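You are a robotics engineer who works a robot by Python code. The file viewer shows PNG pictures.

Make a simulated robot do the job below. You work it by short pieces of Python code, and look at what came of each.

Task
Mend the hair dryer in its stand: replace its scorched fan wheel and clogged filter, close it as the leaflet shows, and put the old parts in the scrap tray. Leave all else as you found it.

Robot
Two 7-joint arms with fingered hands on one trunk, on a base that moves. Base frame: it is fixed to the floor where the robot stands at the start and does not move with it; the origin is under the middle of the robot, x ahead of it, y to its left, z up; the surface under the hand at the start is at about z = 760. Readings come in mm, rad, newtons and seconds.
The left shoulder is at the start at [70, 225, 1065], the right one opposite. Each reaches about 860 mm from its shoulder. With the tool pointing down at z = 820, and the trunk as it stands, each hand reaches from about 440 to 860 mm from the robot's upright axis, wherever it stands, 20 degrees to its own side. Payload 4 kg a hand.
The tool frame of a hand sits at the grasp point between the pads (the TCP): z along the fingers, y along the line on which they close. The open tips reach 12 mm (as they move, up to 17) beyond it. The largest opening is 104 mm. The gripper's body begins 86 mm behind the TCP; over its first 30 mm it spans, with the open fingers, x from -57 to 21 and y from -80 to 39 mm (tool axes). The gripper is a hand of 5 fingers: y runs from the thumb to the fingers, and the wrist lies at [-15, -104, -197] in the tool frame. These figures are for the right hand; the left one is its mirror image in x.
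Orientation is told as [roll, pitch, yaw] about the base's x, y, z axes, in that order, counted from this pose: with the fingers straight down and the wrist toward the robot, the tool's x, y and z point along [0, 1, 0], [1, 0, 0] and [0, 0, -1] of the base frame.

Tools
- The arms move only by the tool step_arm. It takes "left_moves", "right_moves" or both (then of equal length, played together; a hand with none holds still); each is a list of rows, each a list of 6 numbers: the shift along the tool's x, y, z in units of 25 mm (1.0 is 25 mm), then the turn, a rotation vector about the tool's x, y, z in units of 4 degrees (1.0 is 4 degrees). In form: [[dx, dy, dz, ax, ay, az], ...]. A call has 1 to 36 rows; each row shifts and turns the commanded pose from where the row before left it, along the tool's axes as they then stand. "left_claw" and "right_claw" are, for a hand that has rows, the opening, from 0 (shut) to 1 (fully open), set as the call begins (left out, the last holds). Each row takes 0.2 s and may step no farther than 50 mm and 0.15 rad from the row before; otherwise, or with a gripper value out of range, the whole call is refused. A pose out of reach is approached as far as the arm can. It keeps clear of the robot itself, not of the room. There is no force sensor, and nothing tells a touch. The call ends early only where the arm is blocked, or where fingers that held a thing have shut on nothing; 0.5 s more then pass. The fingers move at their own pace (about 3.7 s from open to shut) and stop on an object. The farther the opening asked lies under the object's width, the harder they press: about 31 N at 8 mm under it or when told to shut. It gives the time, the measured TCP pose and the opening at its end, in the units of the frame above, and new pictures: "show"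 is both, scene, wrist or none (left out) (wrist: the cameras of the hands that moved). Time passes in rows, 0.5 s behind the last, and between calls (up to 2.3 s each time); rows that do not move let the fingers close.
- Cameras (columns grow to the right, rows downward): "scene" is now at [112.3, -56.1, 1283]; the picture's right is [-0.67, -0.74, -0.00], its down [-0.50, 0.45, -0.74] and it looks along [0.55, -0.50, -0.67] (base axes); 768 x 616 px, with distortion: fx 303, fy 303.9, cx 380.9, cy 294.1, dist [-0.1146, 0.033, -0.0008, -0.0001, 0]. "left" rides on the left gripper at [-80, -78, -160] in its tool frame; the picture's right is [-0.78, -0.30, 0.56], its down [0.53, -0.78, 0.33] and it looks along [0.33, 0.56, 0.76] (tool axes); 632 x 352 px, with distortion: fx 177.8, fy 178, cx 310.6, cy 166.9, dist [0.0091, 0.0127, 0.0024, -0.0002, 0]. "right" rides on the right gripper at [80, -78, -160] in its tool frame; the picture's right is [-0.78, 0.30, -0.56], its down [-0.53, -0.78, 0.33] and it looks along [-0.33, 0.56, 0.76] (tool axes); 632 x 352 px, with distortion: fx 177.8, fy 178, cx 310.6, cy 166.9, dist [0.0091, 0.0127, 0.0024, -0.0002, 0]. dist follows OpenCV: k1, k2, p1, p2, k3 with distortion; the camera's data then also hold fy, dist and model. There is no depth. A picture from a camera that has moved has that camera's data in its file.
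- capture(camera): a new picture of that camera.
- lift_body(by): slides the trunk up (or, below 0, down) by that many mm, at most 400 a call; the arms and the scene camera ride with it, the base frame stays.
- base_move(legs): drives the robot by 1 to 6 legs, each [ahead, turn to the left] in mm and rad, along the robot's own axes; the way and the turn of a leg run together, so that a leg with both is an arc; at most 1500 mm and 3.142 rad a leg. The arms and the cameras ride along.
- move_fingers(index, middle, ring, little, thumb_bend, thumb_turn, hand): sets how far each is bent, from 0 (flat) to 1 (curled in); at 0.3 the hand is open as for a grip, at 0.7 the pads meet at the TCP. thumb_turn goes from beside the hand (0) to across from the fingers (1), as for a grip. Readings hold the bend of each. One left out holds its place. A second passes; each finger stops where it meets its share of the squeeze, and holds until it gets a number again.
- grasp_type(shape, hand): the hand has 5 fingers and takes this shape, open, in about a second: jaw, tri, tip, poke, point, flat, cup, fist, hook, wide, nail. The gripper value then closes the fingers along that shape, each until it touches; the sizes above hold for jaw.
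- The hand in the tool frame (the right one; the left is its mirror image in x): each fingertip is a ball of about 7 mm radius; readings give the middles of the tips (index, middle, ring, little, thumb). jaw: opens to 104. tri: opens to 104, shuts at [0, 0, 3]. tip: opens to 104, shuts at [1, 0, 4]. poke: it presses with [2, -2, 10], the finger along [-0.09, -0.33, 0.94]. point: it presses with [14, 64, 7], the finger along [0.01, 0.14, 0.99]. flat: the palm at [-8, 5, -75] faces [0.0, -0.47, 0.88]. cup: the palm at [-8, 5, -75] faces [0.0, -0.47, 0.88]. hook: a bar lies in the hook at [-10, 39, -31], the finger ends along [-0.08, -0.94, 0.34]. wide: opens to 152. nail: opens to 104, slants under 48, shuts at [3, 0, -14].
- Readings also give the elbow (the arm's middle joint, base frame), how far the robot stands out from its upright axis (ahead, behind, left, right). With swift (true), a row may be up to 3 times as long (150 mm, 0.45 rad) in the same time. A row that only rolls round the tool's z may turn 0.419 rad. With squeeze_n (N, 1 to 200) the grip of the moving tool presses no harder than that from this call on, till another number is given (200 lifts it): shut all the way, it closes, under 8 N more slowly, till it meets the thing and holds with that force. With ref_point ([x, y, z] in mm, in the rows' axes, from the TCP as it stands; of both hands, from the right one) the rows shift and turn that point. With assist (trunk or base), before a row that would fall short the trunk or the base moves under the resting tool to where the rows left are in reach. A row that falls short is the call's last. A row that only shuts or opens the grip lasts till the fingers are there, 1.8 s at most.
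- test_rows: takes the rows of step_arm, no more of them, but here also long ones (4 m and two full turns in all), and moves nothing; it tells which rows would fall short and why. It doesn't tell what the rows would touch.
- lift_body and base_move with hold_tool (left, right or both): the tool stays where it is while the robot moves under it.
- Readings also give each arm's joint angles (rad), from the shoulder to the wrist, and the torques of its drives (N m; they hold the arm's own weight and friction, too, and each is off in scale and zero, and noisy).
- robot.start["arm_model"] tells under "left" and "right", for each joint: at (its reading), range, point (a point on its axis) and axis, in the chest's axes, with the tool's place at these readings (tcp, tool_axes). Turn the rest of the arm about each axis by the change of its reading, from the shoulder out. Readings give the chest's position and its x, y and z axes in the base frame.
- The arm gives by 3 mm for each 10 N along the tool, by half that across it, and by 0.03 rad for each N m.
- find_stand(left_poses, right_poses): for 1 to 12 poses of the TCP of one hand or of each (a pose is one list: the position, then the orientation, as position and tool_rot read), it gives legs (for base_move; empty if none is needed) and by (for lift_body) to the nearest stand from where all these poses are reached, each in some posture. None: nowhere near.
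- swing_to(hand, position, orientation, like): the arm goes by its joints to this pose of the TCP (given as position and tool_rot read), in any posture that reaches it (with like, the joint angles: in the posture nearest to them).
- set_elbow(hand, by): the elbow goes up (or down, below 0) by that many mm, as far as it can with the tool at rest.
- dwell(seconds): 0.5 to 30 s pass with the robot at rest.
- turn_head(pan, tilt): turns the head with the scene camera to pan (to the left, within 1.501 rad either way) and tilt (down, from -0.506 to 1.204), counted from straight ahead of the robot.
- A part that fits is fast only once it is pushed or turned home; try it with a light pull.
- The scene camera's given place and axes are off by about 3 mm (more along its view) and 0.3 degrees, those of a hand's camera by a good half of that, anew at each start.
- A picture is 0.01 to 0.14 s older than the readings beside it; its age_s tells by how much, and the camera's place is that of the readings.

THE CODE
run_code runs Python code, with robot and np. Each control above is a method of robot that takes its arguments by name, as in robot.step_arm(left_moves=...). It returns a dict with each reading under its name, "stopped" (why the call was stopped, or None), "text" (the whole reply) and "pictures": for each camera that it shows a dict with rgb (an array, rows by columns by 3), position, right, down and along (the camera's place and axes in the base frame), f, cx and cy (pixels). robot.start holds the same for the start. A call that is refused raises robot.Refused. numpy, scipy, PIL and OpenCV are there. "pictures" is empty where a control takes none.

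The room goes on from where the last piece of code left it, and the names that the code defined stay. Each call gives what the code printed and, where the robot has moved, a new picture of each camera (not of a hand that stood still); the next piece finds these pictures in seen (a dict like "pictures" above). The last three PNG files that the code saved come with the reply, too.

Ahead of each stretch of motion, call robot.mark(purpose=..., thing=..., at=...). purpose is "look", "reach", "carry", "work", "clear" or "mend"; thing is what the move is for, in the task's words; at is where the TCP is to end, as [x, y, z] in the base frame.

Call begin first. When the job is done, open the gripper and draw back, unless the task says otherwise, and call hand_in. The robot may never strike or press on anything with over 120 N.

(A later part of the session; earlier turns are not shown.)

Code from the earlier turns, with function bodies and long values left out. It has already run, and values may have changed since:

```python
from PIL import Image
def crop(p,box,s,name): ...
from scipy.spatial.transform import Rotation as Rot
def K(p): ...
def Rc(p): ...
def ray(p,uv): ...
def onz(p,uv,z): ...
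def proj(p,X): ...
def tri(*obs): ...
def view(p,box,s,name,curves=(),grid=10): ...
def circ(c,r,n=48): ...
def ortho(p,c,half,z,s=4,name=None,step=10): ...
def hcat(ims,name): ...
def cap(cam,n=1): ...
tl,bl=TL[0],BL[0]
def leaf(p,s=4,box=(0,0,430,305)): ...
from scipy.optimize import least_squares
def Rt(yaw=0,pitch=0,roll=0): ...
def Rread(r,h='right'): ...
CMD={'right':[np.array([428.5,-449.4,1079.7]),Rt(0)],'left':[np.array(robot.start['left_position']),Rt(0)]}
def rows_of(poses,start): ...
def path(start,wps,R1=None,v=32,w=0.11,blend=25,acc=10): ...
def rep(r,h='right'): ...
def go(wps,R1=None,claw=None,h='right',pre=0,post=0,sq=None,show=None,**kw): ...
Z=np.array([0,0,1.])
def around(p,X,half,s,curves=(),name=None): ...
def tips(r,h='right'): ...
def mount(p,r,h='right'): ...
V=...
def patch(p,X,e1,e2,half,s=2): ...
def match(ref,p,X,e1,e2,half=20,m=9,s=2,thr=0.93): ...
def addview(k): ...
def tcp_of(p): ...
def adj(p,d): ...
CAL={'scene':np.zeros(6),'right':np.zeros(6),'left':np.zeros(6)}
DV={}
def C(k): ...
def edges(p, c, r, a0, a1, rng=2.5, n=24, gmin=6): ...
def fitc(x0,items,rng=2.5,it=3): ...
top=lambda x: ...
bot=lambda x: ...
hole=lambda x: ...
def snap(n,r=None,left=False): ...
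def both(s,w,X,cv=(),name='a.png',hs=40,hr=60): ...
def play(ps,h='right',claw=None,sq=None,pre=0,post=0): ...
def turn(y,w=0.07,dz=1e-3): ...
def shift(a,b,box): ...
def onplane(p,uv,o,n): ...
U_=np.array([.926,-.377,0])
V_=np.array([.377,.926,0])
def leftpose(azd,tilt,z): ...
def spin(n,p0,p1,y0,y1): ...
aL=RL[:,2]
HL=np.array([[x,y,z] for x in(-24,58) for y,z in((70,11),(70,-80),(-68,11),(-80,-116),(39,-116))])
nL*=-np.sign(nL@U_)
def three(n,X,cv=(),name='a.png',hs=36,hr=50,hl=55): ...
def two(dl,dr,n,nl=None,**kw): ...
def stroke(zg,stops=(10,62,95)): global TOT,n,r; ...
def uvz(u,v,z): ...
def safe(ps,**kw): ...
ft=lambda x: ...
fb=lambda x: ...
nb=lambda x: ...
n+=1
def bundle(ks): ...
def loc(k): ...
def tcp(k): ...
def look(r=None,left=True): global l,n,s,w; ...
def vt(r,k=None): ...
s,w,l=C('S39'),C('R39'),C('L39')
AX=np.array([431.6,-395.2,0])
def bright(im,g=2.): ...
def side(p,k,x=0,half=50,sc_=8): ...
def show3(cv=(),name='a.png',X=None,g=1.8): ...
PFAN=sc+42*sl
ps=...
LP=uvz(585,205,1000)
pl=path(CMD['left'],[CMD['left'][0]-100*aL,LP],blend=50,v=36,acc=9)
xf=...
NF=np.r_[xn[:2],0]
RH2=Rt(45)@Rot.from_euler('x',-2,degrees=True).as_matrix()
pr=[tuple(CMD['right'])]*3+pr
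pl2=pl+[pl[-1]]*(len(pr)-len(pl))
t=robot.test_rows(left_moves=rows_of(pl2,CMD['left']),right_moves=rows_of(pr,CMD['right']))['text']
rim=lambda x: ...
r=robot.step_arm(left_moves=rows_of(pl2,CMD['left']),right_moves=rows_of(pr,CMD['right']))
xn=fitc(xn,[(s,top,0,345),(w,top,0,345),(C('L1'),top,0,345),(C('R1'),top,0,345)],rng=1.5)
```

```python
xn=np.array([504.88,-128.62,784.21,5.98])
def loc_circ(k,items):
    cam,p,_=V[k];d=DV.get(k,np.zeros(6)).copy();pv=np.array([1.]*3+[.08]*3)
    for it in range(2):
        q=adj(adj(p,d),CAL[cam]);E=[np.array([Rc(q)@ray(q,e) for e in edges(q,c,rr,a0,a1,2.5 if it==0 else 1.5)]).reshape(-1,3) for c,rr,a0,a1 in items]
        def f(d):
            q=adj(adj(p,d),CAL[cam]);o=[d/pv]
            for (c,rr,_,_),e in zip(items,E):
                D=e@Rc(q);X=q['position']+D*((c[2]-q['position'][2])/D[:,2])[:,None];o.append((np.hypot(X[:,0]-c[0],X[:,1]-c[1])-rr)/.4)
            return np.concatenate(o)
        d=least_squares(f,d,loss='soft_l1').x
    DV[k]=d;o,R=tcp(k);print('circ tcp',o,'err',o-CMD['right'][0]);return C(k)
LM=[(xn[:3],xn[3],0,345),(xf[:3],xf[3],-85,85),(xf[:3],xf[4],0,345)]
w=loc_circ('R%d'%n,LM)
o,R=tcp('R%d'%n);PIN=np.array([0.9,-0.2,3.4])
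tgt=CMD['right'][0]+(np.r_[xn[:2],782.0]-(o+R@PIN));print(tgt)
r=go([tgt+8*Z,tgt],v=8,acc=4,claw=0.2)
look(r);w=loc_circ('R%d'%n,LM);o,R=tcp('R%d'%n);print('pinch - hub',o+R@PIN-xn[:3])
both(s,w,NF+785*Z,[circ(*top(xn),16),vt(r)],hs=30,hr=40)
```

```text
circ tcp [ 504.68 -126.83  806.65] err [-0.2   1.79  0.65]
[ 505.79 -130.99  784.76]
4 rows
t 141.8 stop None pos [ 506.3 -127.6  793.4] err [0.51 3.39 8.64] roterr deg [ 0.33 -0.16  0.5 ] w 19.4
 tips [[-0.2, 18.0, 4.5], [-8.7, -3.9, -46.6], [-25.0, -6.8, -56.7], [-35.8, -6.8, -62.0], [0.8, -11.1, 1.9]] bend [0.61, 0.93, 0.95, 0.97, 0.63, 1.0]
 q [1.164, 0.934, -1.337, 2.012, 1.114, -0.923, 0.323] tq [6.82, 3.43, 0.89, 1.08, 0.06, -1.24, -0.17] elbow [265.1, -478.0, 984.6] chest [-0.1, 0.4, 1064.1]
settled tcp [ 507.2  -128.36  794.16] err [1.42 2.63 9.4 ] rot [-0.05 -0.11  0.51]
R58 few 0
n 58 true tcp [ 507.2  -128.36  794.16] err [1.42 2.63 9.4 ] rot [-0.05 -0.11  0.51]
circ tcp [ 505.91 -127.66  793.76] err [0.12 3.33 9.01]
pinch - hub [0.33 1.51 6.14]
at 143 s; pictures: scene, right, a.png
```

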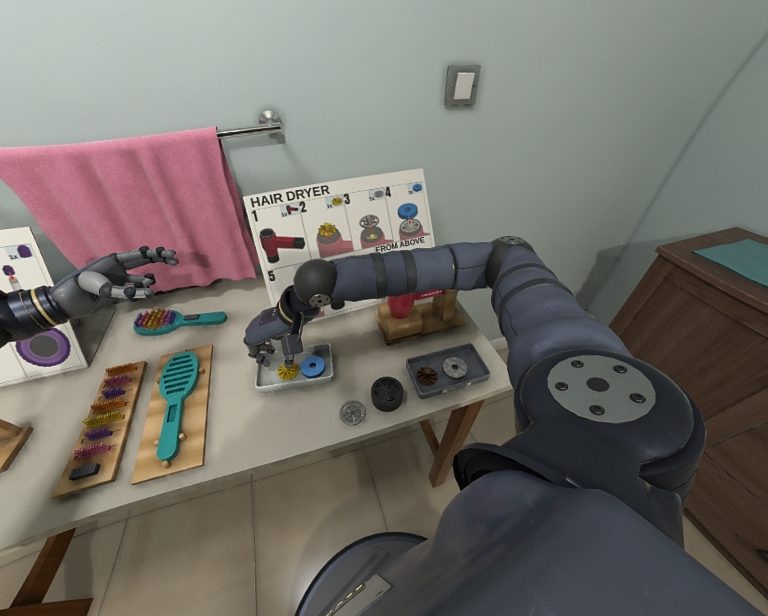

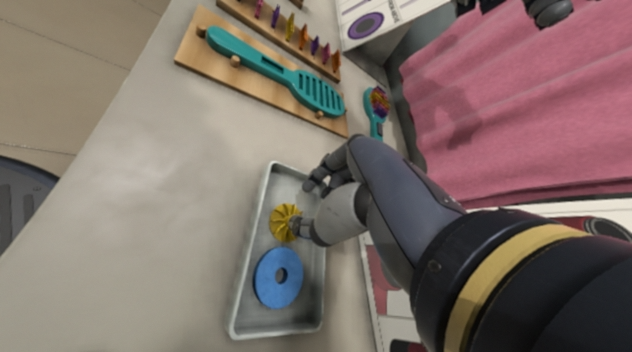

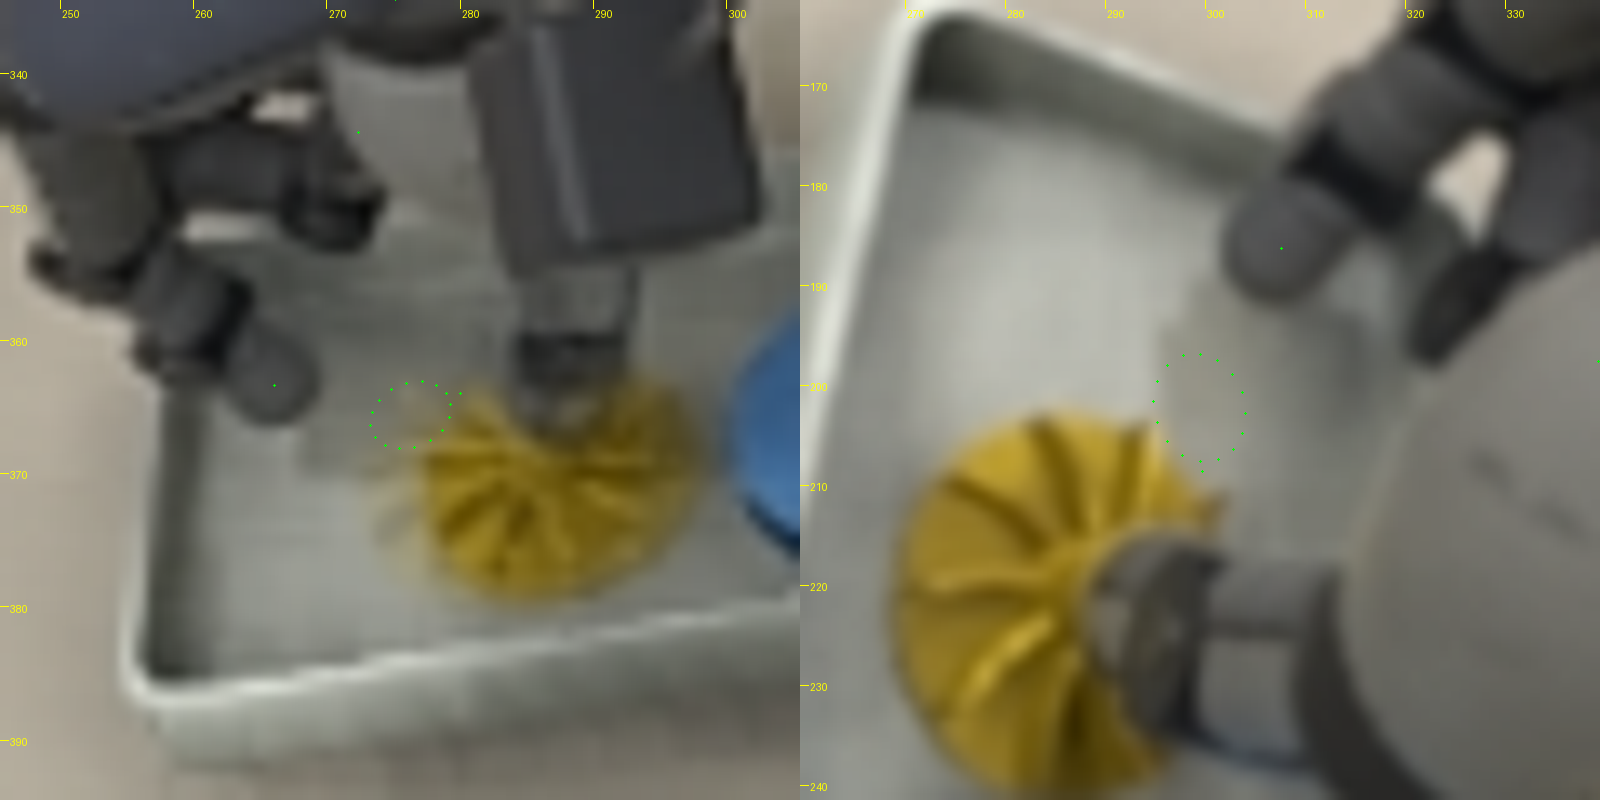

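```python
robot.mark(purpose='mend',thing='new fan wheel',at=[497,-143,786])
r=go([np.r_[tgt[:2],804]],v=8,acc=6)
look(r);LM=LM[1:];w=loc_circ('R%d'%n,LM)
both(s,w,NF+785*Z-10*V_,[circ(*top(xn),16),vt(r),circ(*top(xf))],hs=36,hr=45)
```

```text
3 rows
t 143.9 stop None pos [ 504.4 -129.8  805.6] err [-1.39  1.19  1.6 ] roterr deg [0.04 0.12 0.55] w 19.3
 tips [[0.5, 18.5, 3.4], [-8.7, -3.9, -46.6], [-24.8, -6.6, -54.7], [-35.8, -6.8, -62.0], [-0.1, -17.8, 4.0]] bend [0.61, 0.93, 0.95, 0.96, 0.63, 1.0]
 q [1.189, 0.937, -1.321, 2.025, 1.145, -0.958, 0.321] tq [13.27, 2.81, 6.92, 2.15, -0.19, 0.59, 0.1] elbow [267.6, -479.4, 987.8] chest [-0.9, -0.3, 1064.6]
settled tcp [ 504.49 -129.2   804.38] err [-1.3   1.79  0.38] rot [0.12 0.23 0.5 ]
R59 few 0
n 59 true tcp [ 504.49 -129.2   804.38] err [-1.3   1.79  0.38] rot [0.12 0.23 0.5 ]
circ tcp [ 505.58 -128.96  805.19] err [-0.21  2.03  1.19]
at 144 s; pictures: scene, right, a.png
```

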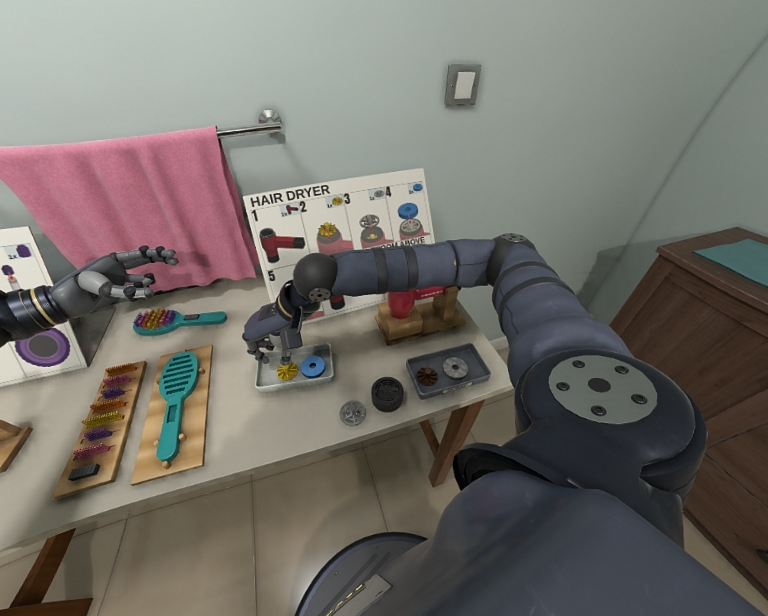

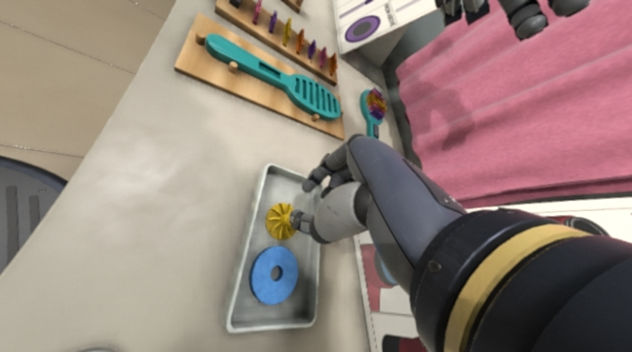

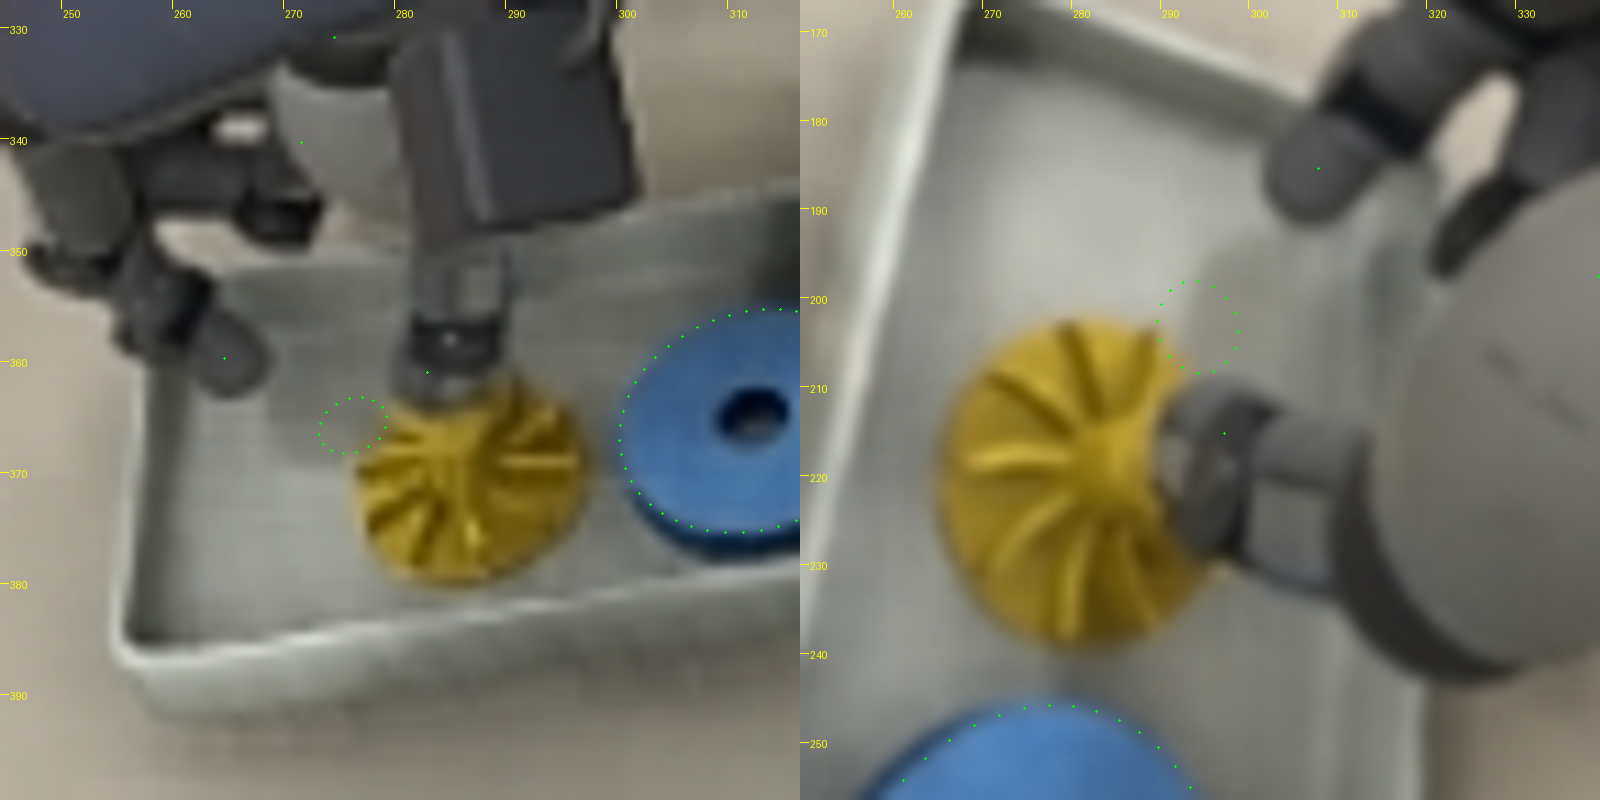

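```python
disc=lambda x:((x[0],x[1],765.5),20.4)
d0=fitc([504.9,-128.6],[(C('S57'),disc,110,260),(C('R57'),disc,110,240)])
d1=fitc([493,-141],[(s,disc,110,260),(w,disc,110,260)])
xn[:2]+=d1-d0;NF=np.r_[xn[:2],0];tgt=tgt+np.r_[d1-d0,0]
r=go([np.r_[tgt[:2],802]],v=8,acc=5,claw=0.32)
look(r);w=loc_circ('R%d'%n,LM)
hub=lambda x:((x[0],x[1],784.2),5.98)
xn[:2]=fitc(xn[:2],[(w,hub,0,345)]);o,R=tcp('R%d'%n);print('pinch - hub',o+R@PIN-xn[:3])
both(s,w,NF+785*Z,[circ(*top(xn),16),vt(r)],hs=30,hr=40)
```

```text
fit [ 503.94 -128.93] [(24, 0.15, 0.38), (24, -0.09, 0.35)]
fit [ 491.85 -142.15] [(24, 0.13, 0.45), (23, -0.06, 0.3)]
4 rows
t 145.1 stop None pos [ 493.9 -142.8  802.6] err [0.2  1.41 0.6 ] roterr deg [0.08 0.16 0.1 ] w 29.0
 tips [[-0.1, 23.6, 4.1], [-8.7, -3.9, -46.6], [-24.8, -6.6, -54.7], [-35.8, -6.8, -62.0], [-0.5, -24.0, 3.4]] bend [0.56, 0.93, 0.95, 0.96, 0.59, 1.0]
 q [1.168, 0.993, -1.318, 2.07, 1.14, -0.941, 0.323] tq [11.85, 2.23, 6.43, 1.81, -0.28, 0.61, 0.12] elbow [252.6, -491.6, 992.6] chest [-1.0, -0.4, 1064.7]
settled tcp [ 493.64 -142.93  803.2 ] err [-0.06  1.28  1.2 ] rot [0.13 0.07 0.04]
R60 few 0
n 60 true tcp [ 493.64 -142.93  803.2 ] err [-0.06  1.28  1.2 ] rot [0.13 0.07 0.04]
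circ tcp [ 493.83 -143.02  803.48] err [0.13 1.19 1.48]
fit [ 493.03 -142.13] [(24, 0.03, 0.14)]
pinch - hub [ 0.1  -0.3  15.87]
at 145 s; pictures: scene, right, a.png
```

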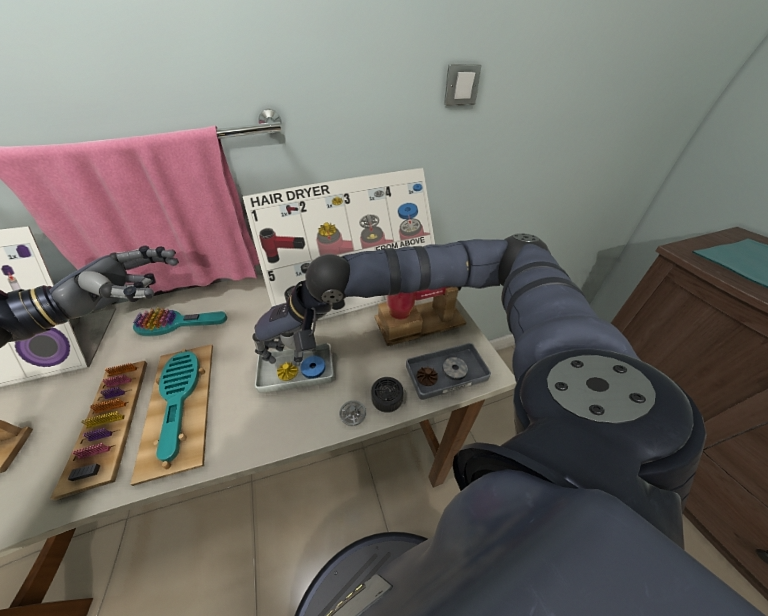

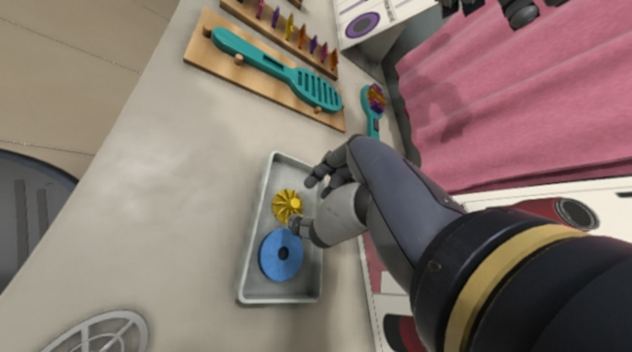

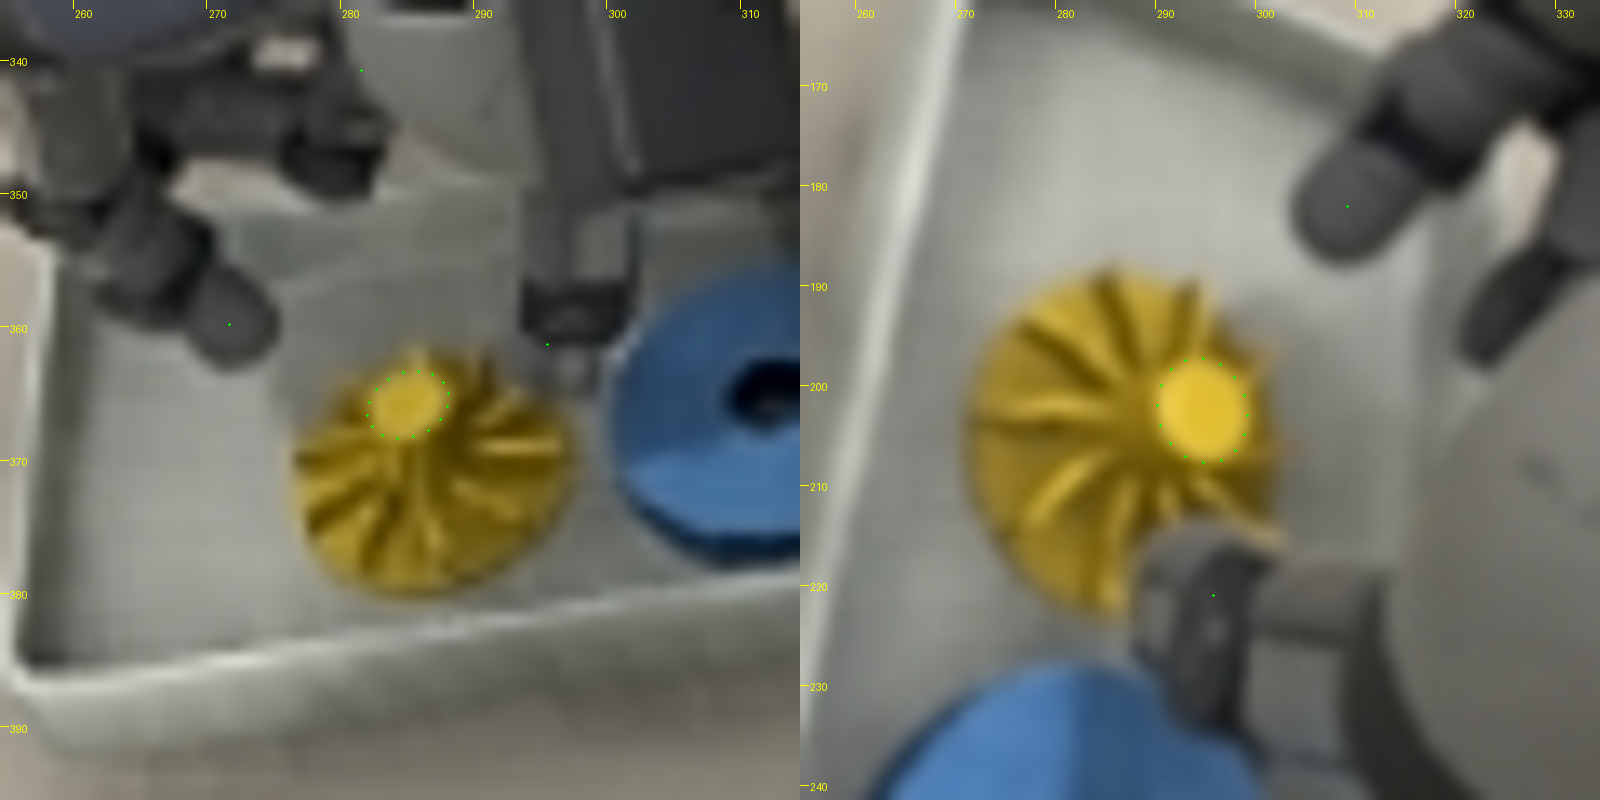

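```python
robot.mark(purpose='reach',thing='new fan wheel',at=[494,-143,786])
r=go([CMD['right'][0]+[-0.1,0.2,-17.4]],v=6,acc=3)
look(r);w=loc_circ('R%d'%n,LM)
print(fitc(xn[:2],[(w,hub,0,345)]));o,R=tcp('R%d'%n);print('pinch - hub',o+R@PIN-xn[:3])
both(s,w,NF+785*Z,[circ(*top(xn),16),vt(r)],hs=30,hr=40)
```

```text
4 rows
t 146.3 stop None pos [ 492.9 -143.8  784.2] err [-0.7   0.21 -0.4 ] roterr deg [0.08 0.16 0.1 ] w 29.0
 tips [[-0.1, 23.6, 4.1], [-8.7, -3.9, -46.6], [-24.8, -6.6, -54.7], [-35.8, -6.8, -62.0], [-0.5, -24.0, 3.4]] bend [0.56, 0.93, 0.95, 0.96, 0.59, 1.0]
 q [1.145, 0.991, -1.349, 2.056, 1.1, -0.901, 0.328] tq [12.39, 2.45, 6.5, 2.21, -0.1, 0.72, -0.03] elbow [251.0, -488.0, 988.0] chest [-0.8, 0.7, 1065.9]
settled tcp [ 493.67 -142.59  785.13] err [0.08 1.42 0.53] rot [0.13 0.06 0.02]
R61 few 0
n 61 true tcp [ 493.67 -142.59  785.13] err [0.08 1.42 0.53] rot [0.13 0.06 0.02]
circ tcp [ 493.47 -142.58  785.05] err [-0.13  1.43  0.45]
fit [ 492.92 -142.4 ] [(24, -0.05, 0.13)]
[ 492.92 -142.4 ]
pinch - hub [-0.26  0.13 -2.56]
at 146 s; pictures: scene, right, a.png
```

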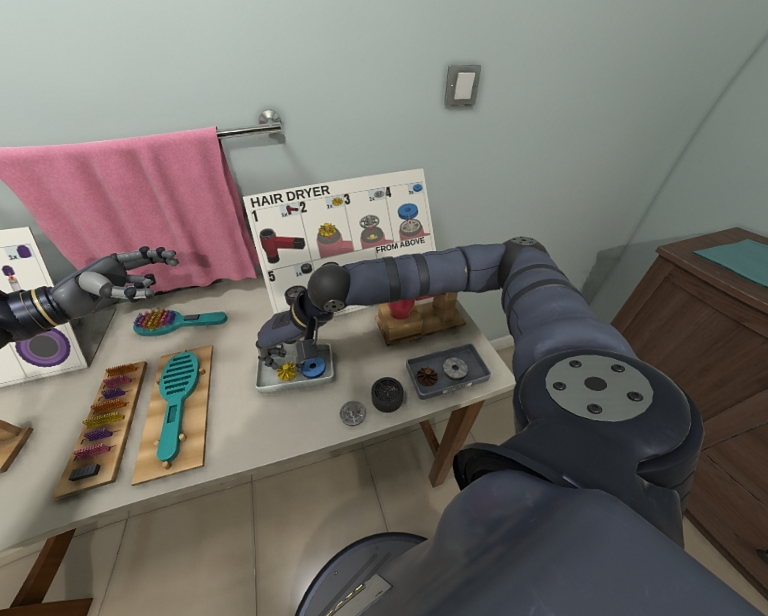

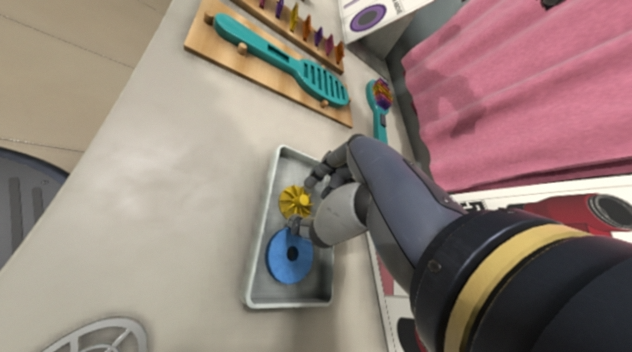

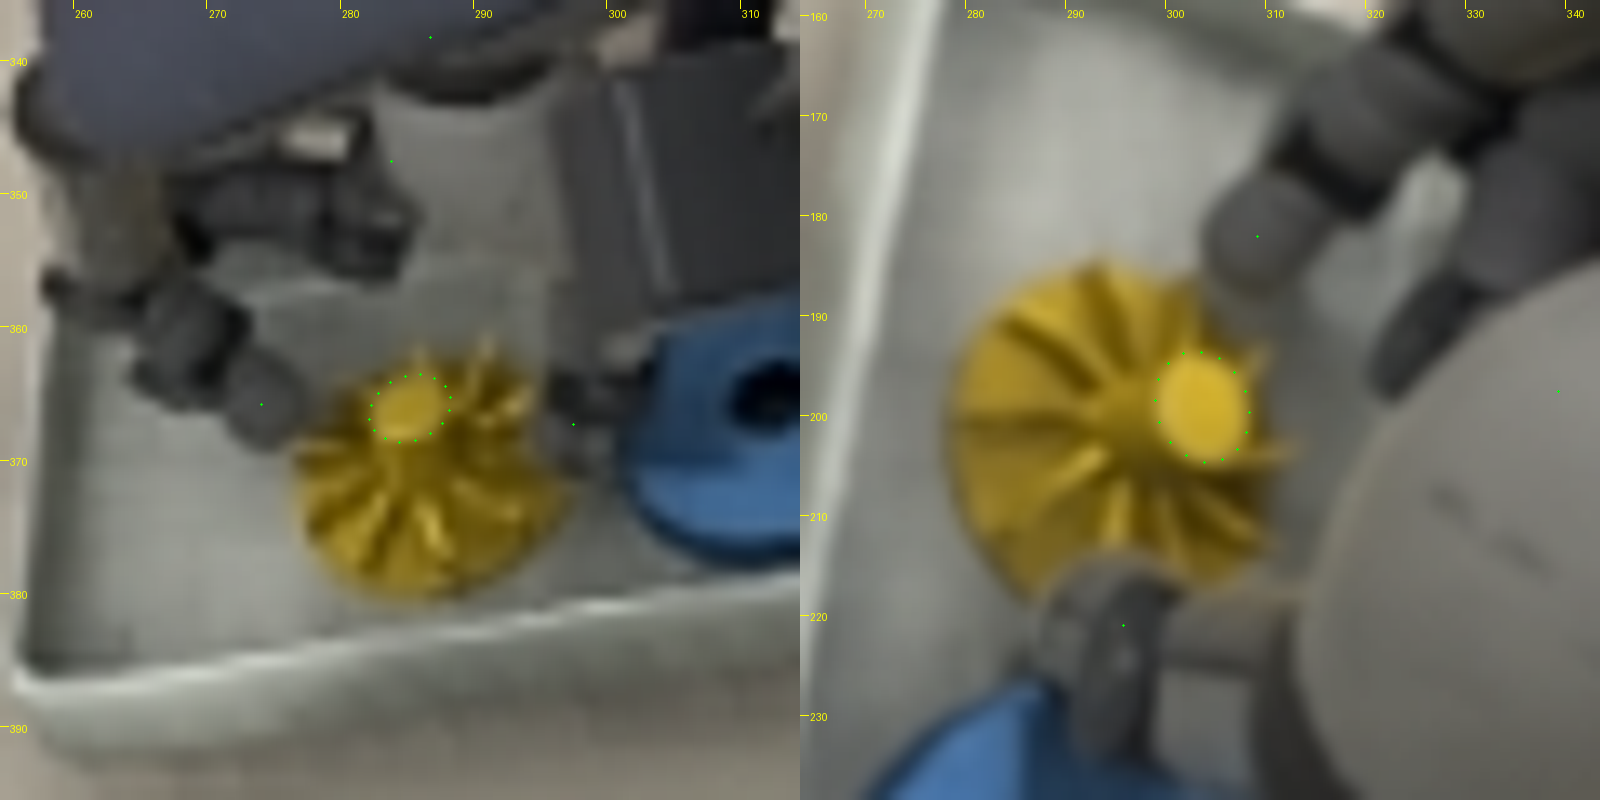

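```python
r=go([CMD['right'][0]+[0,0,0.6]],claw=0.,sq=12,post=5)
look(r);w=loc_circ('R%d'%n,LM)
both(s,w,NF+785*Z,[circ(*top(xn),16),vt(r)],hs=30,hr=40)
```

```text
6 rows
t 148.5 stop None pos [ 492.2 -143.9  786.2] err [-1.4   0.11  1.  ] roterr deg [0.08 0.16 0.1 ] w 8.8
 tips [[0.8, 12.0, 3.5], [-8.2, -3.9, -57.9], [-25.3, -4.9, -65.0], [-36.5, -6.2, -69.1], [-0.3, -16.1, 3.4]] bend [0.65, 1.0, 1.0, 1.0, 0.67, 1.0]
 q [1.147, 0.991, -1.347, 2.056, 1.103, -0.904, 0.328] tq [11.79, 2.75, 5.94, 2.12, -0.19, 0.55, 0.04] elbow [253.7, -489.6, 989.2] chest [-0.8, 0.7, 1065.9]
settled tcp [ 493.91 -142.61  787.38] err [0.31 1.4  2.18] rot [ 0.14  0.08 -0.01]
R62 few 0
n 62 true tcp [ 493.91 -142.61  787.38] err [0.31 1.4  2.18] rot [ 0.14  0.08 -0.01]
circ tcp [ 493.31 -142.32  787.1 ] err [-0.29  1.69  1.9 ]
at 149 s; pictures: scene, right, a.png
```

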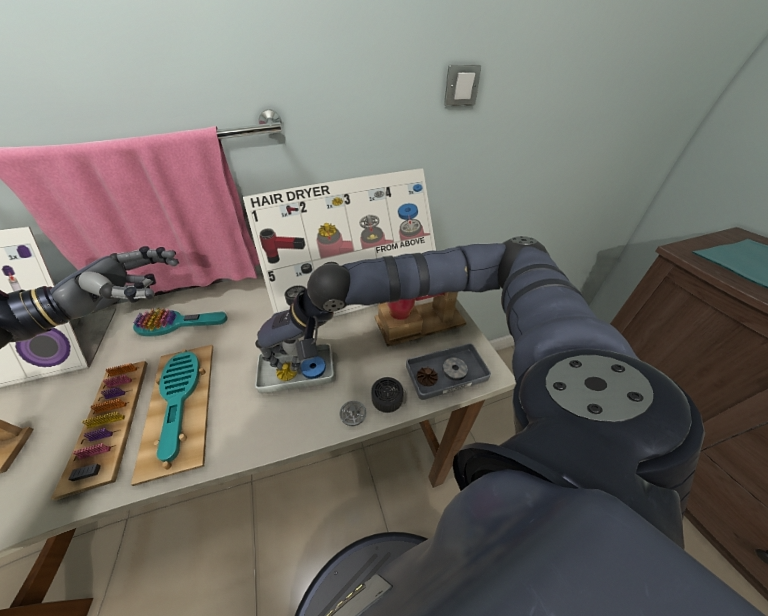

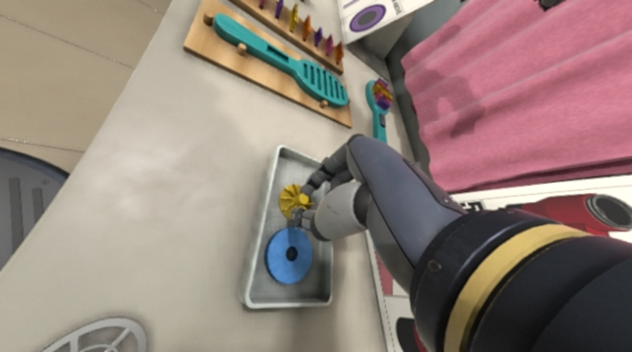

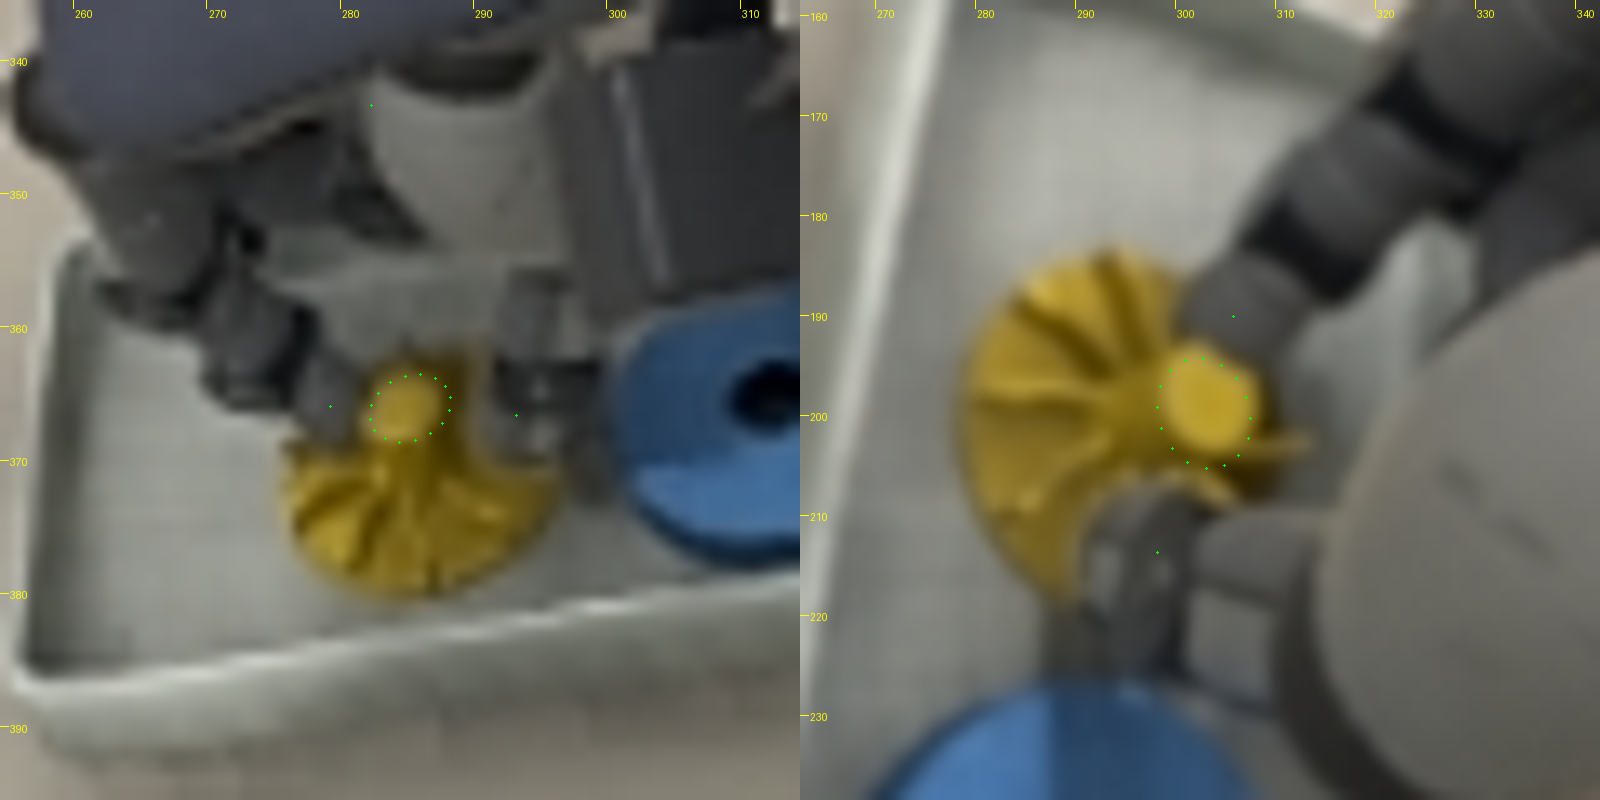

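```python
r=go(None,claw=0.,sq=24,post=3)
look(r);w=loc_circ('R%d'%n,LM);print(vt(r)[[0,4]])
both(s,w,NF+785*Z,[circ(*top(xn),16),vt(r)],hs=30,hr=40)
```

```text
3 rows
t 149.2 stop None pos [ 492.2 -143.7  786.4] err [-1.4   0.31  1.2 ] roterr deg [0.08 0.16 0.1 ] w 7.3
 tips [[1.5, 9.9, 4.0], [-7.3, -2.8, -58.4], [-25.2, -4.7, -65.0], [-37.8, -5.6, -69.6], [0.5, -17.4, 3.7]] bend [0.68, 1.0, 1.0, 1.0, 0.66, 1.0]
 q [1.147, 0.991, -1.347, 2.056, 1.103, -0.904, 0.328] tq [11.68, 2.35, 6.04, 1.55, -0.25, 0.49, 0.03] elbow [253.7, -489.6, 989.2] chest [-0.9, 0.8, 1065.9]
settled tcp [ 493.89 -142.41  787.66] err [0.29 1.6  2.46] rot [ 0.15  0.09 -0.02]
R63 few 0
n 63 true tcp [ 493.89 -142.41  787.66] err [0.29 1.6  2.46] rot [ 0.15  0.09 -0.02]
circ tcp [ 493.2  -141.83  787.83] err [-0.4   2.18  2.63]
[[ 499.23 -133.67  784.19]
 [ 480.63 -153.67  783.51]]
at 149 s; pictures: scene, a.png
```

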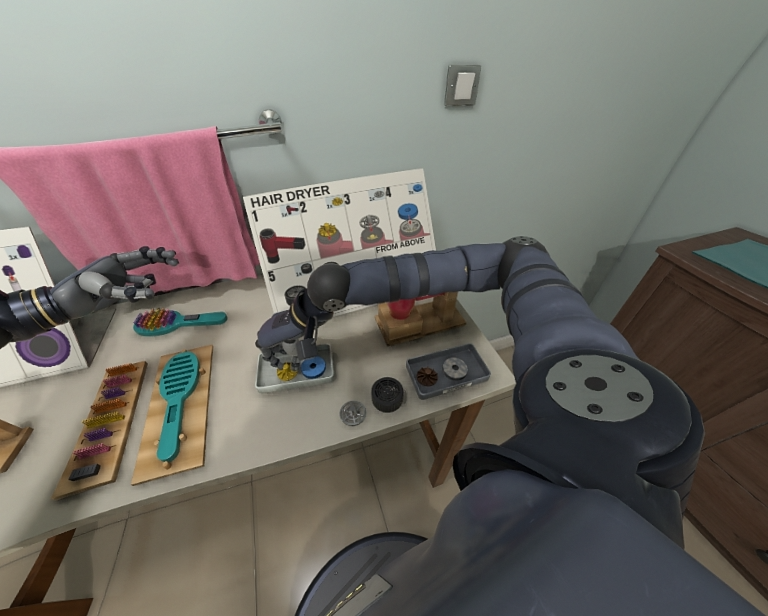

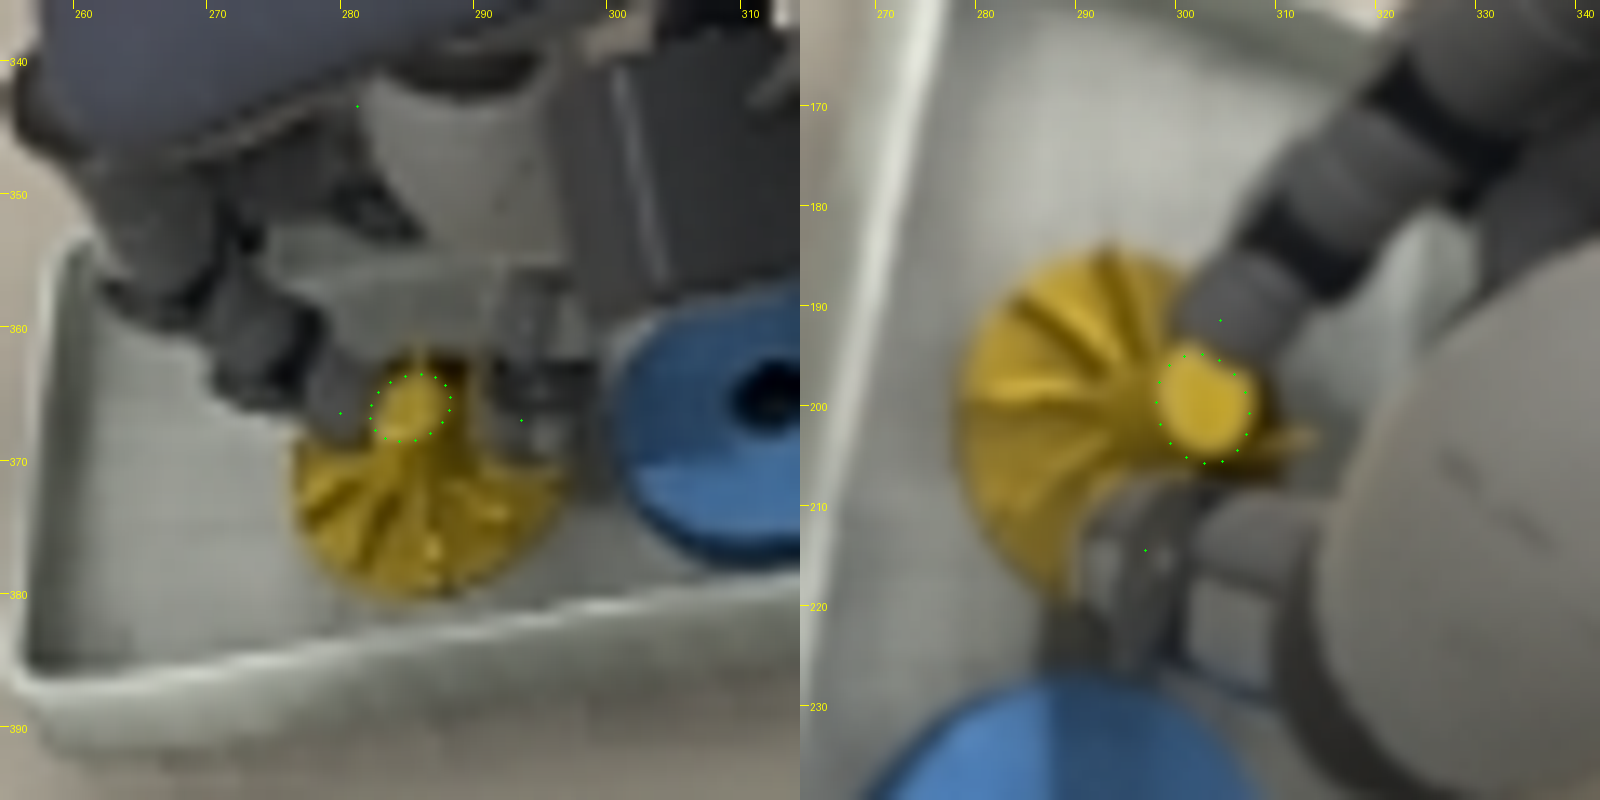

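```python
r=go([CMD['right'][0]+[0,0,2.6]],v=1,acc=1,claw=0.,sq=6,post=2)
look(r);w=loc_circ('R%d'%n,LM);print(vt(r)[[0,4]])
both(s,w,NF+785*Z,[circ(*top(xn),16),vt(r)],hs=30,hr=40)
```

```text
5 rows
t 150.6 stop None pos [ 493.7 -142.5  788.7] err [0.1  1.51 0.9 ] roterr deg [0.08 0.16 0.1 ] w 5.8
 tips [[1.5, 9.9, 4.0], [-8.0, -3.3, -54.4], [-25.0, -5.0, -62.2], [-35.8, -5.6, -68.0], [0.4, -12.5, 2.6]] bend [0.66, 0.98, 1.0, 1.0, 0.67, 1.0]
 q [1.152, 0.991, -1.344, 2.058, 1.108, -0.909, 0.328] tq [12.18, 3.0, 6.3, 1.7, -0.21, 0.68, 0.02] elbow [251.8, -489.6, 991.7] chest [-0.8, 0.7, 1065.9]
settled tcp [ 494.53 -142.4   789.54] err [0.93 1.61 1.74] rot [ 0.11 -0.    0.03]
R64 few 0
n 64 true tcp [ 494.53 -142.4   789.54] err [0.93 1.61 1.74] rot [ 0.11 -0.    0.03]
circ tcp [ 494.08 -141.98  789.39] err [0.48 2.03 1.59]
[[ 500.11 -133.81  785.75]
 [ 485.04 -150.46  786.33]]
at 151 s; pictures: scene, a.png
```

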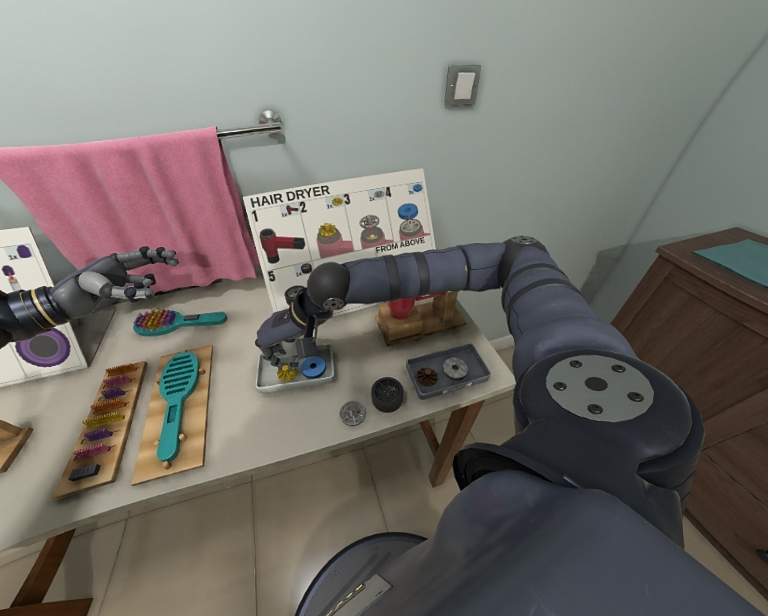

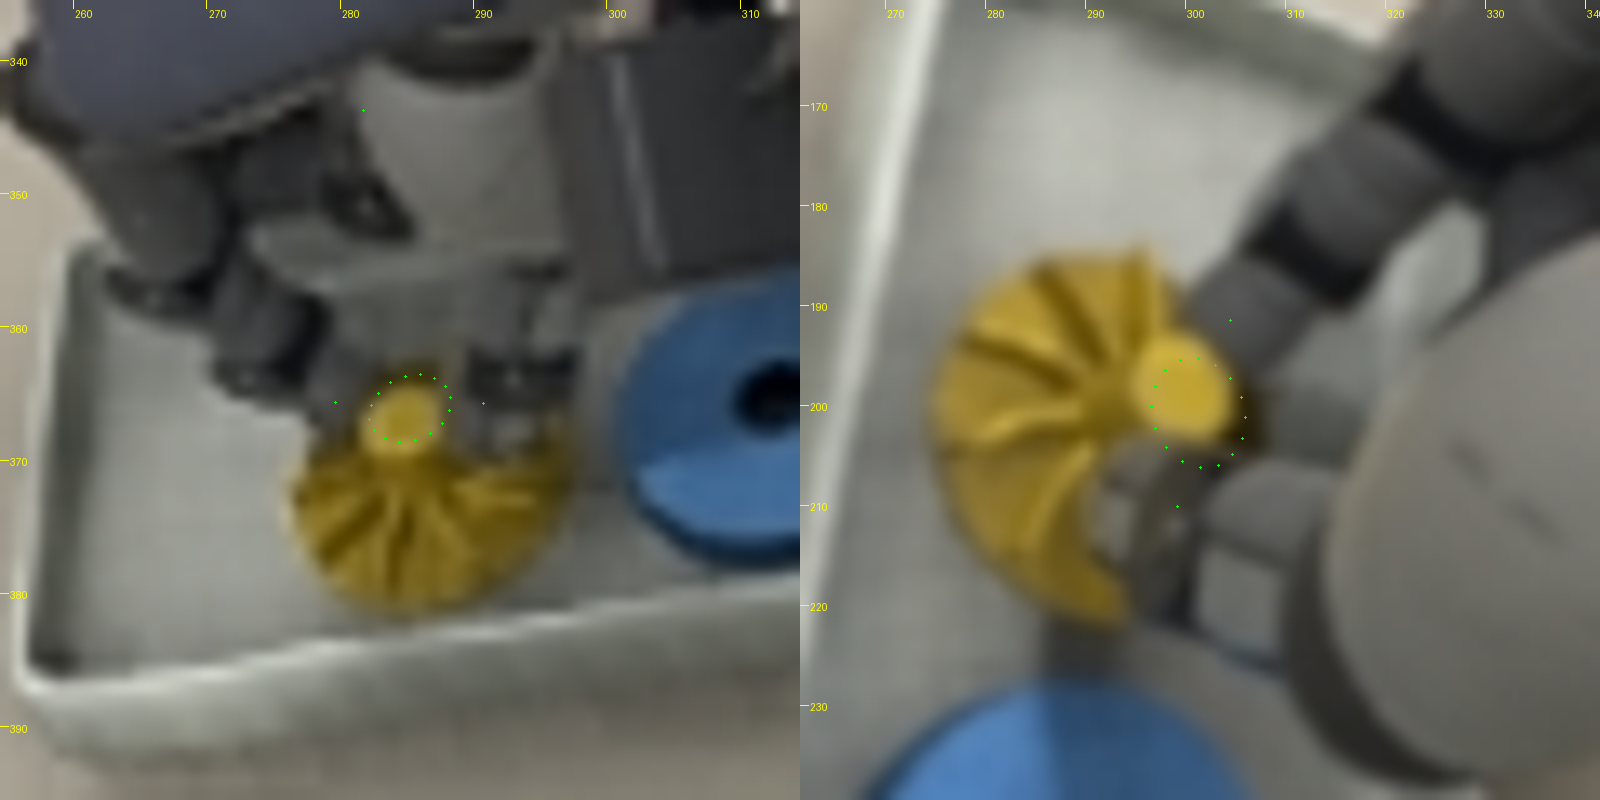

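```python
def intool(X,k=None):
    o,R=tcp(k or 'R%d'%n);return R.T@(np.array(X)-o)
for k in (61,63,64):
    ww,ss=C('R%d'%k),C('S%d'%k)
    a=fitc([492.5,-141.5],[(ww,hub,100,260)]);b=fitc([492,-142],[(ww,disc,100,240)]);c=fitc([492,-142],[(ss,disc,100,260)]);d=fitc([492,-142],[(ss,hub,0,345)],rng=1.5)
    print(k,intool([*a,784.2],'R%d'%k),intool([*b,765.5],'R%d'%k))
hcat([view(C(k),(270,175,325,230),11,None) for k in('R54','R63','R64')],'a.png')
bright(around(l,NF+785*Z,30,14),1.3).save('b.png')
```

```text
fit [ 493.02 -142.43] [(24, 0.01, 0.11)]
fit [ 491.6  -142.62] [(23, 0.02, 0.4)]
fit [ 491.42 -142.46] [(20, 0.05, 0.47)]
fit [ 492.84 -141.87] [(23, -0.1, 0.16)]
61 [ 0.43 -0.24  0.84] [ 1.26 -2.04 19.49]
fit [ 493.74 -141.26] [(24, 0.01, 0.09)]
fit [ 492.71 -141.92] [(22, -0.11, 0.44)]
fit [ 492.2  -141.19] [(21, -0.01, 0.4)]
fit [ 492.94 -141.85] [(24, -0.14, 0.24)]
63 [0.01 0.66 3.65] [ 0.21 -1.21 22.3 ]
fit [ 492.09 -138.72] [(24, -0.06, 0.25)]
fit [ 490.82 -140.25] [(24, 0.02, 0.33)]
fit [ 489.03 -139.49] [(20, -0.08, 0.53)]
fit [ 491.59 -139.93] [(24, 0.01, 0.12)]
64 [3.71 0.71 5.22] [ 3.5  -1.95 23.84]
at 151 s; pictures: a.png, b.png
```

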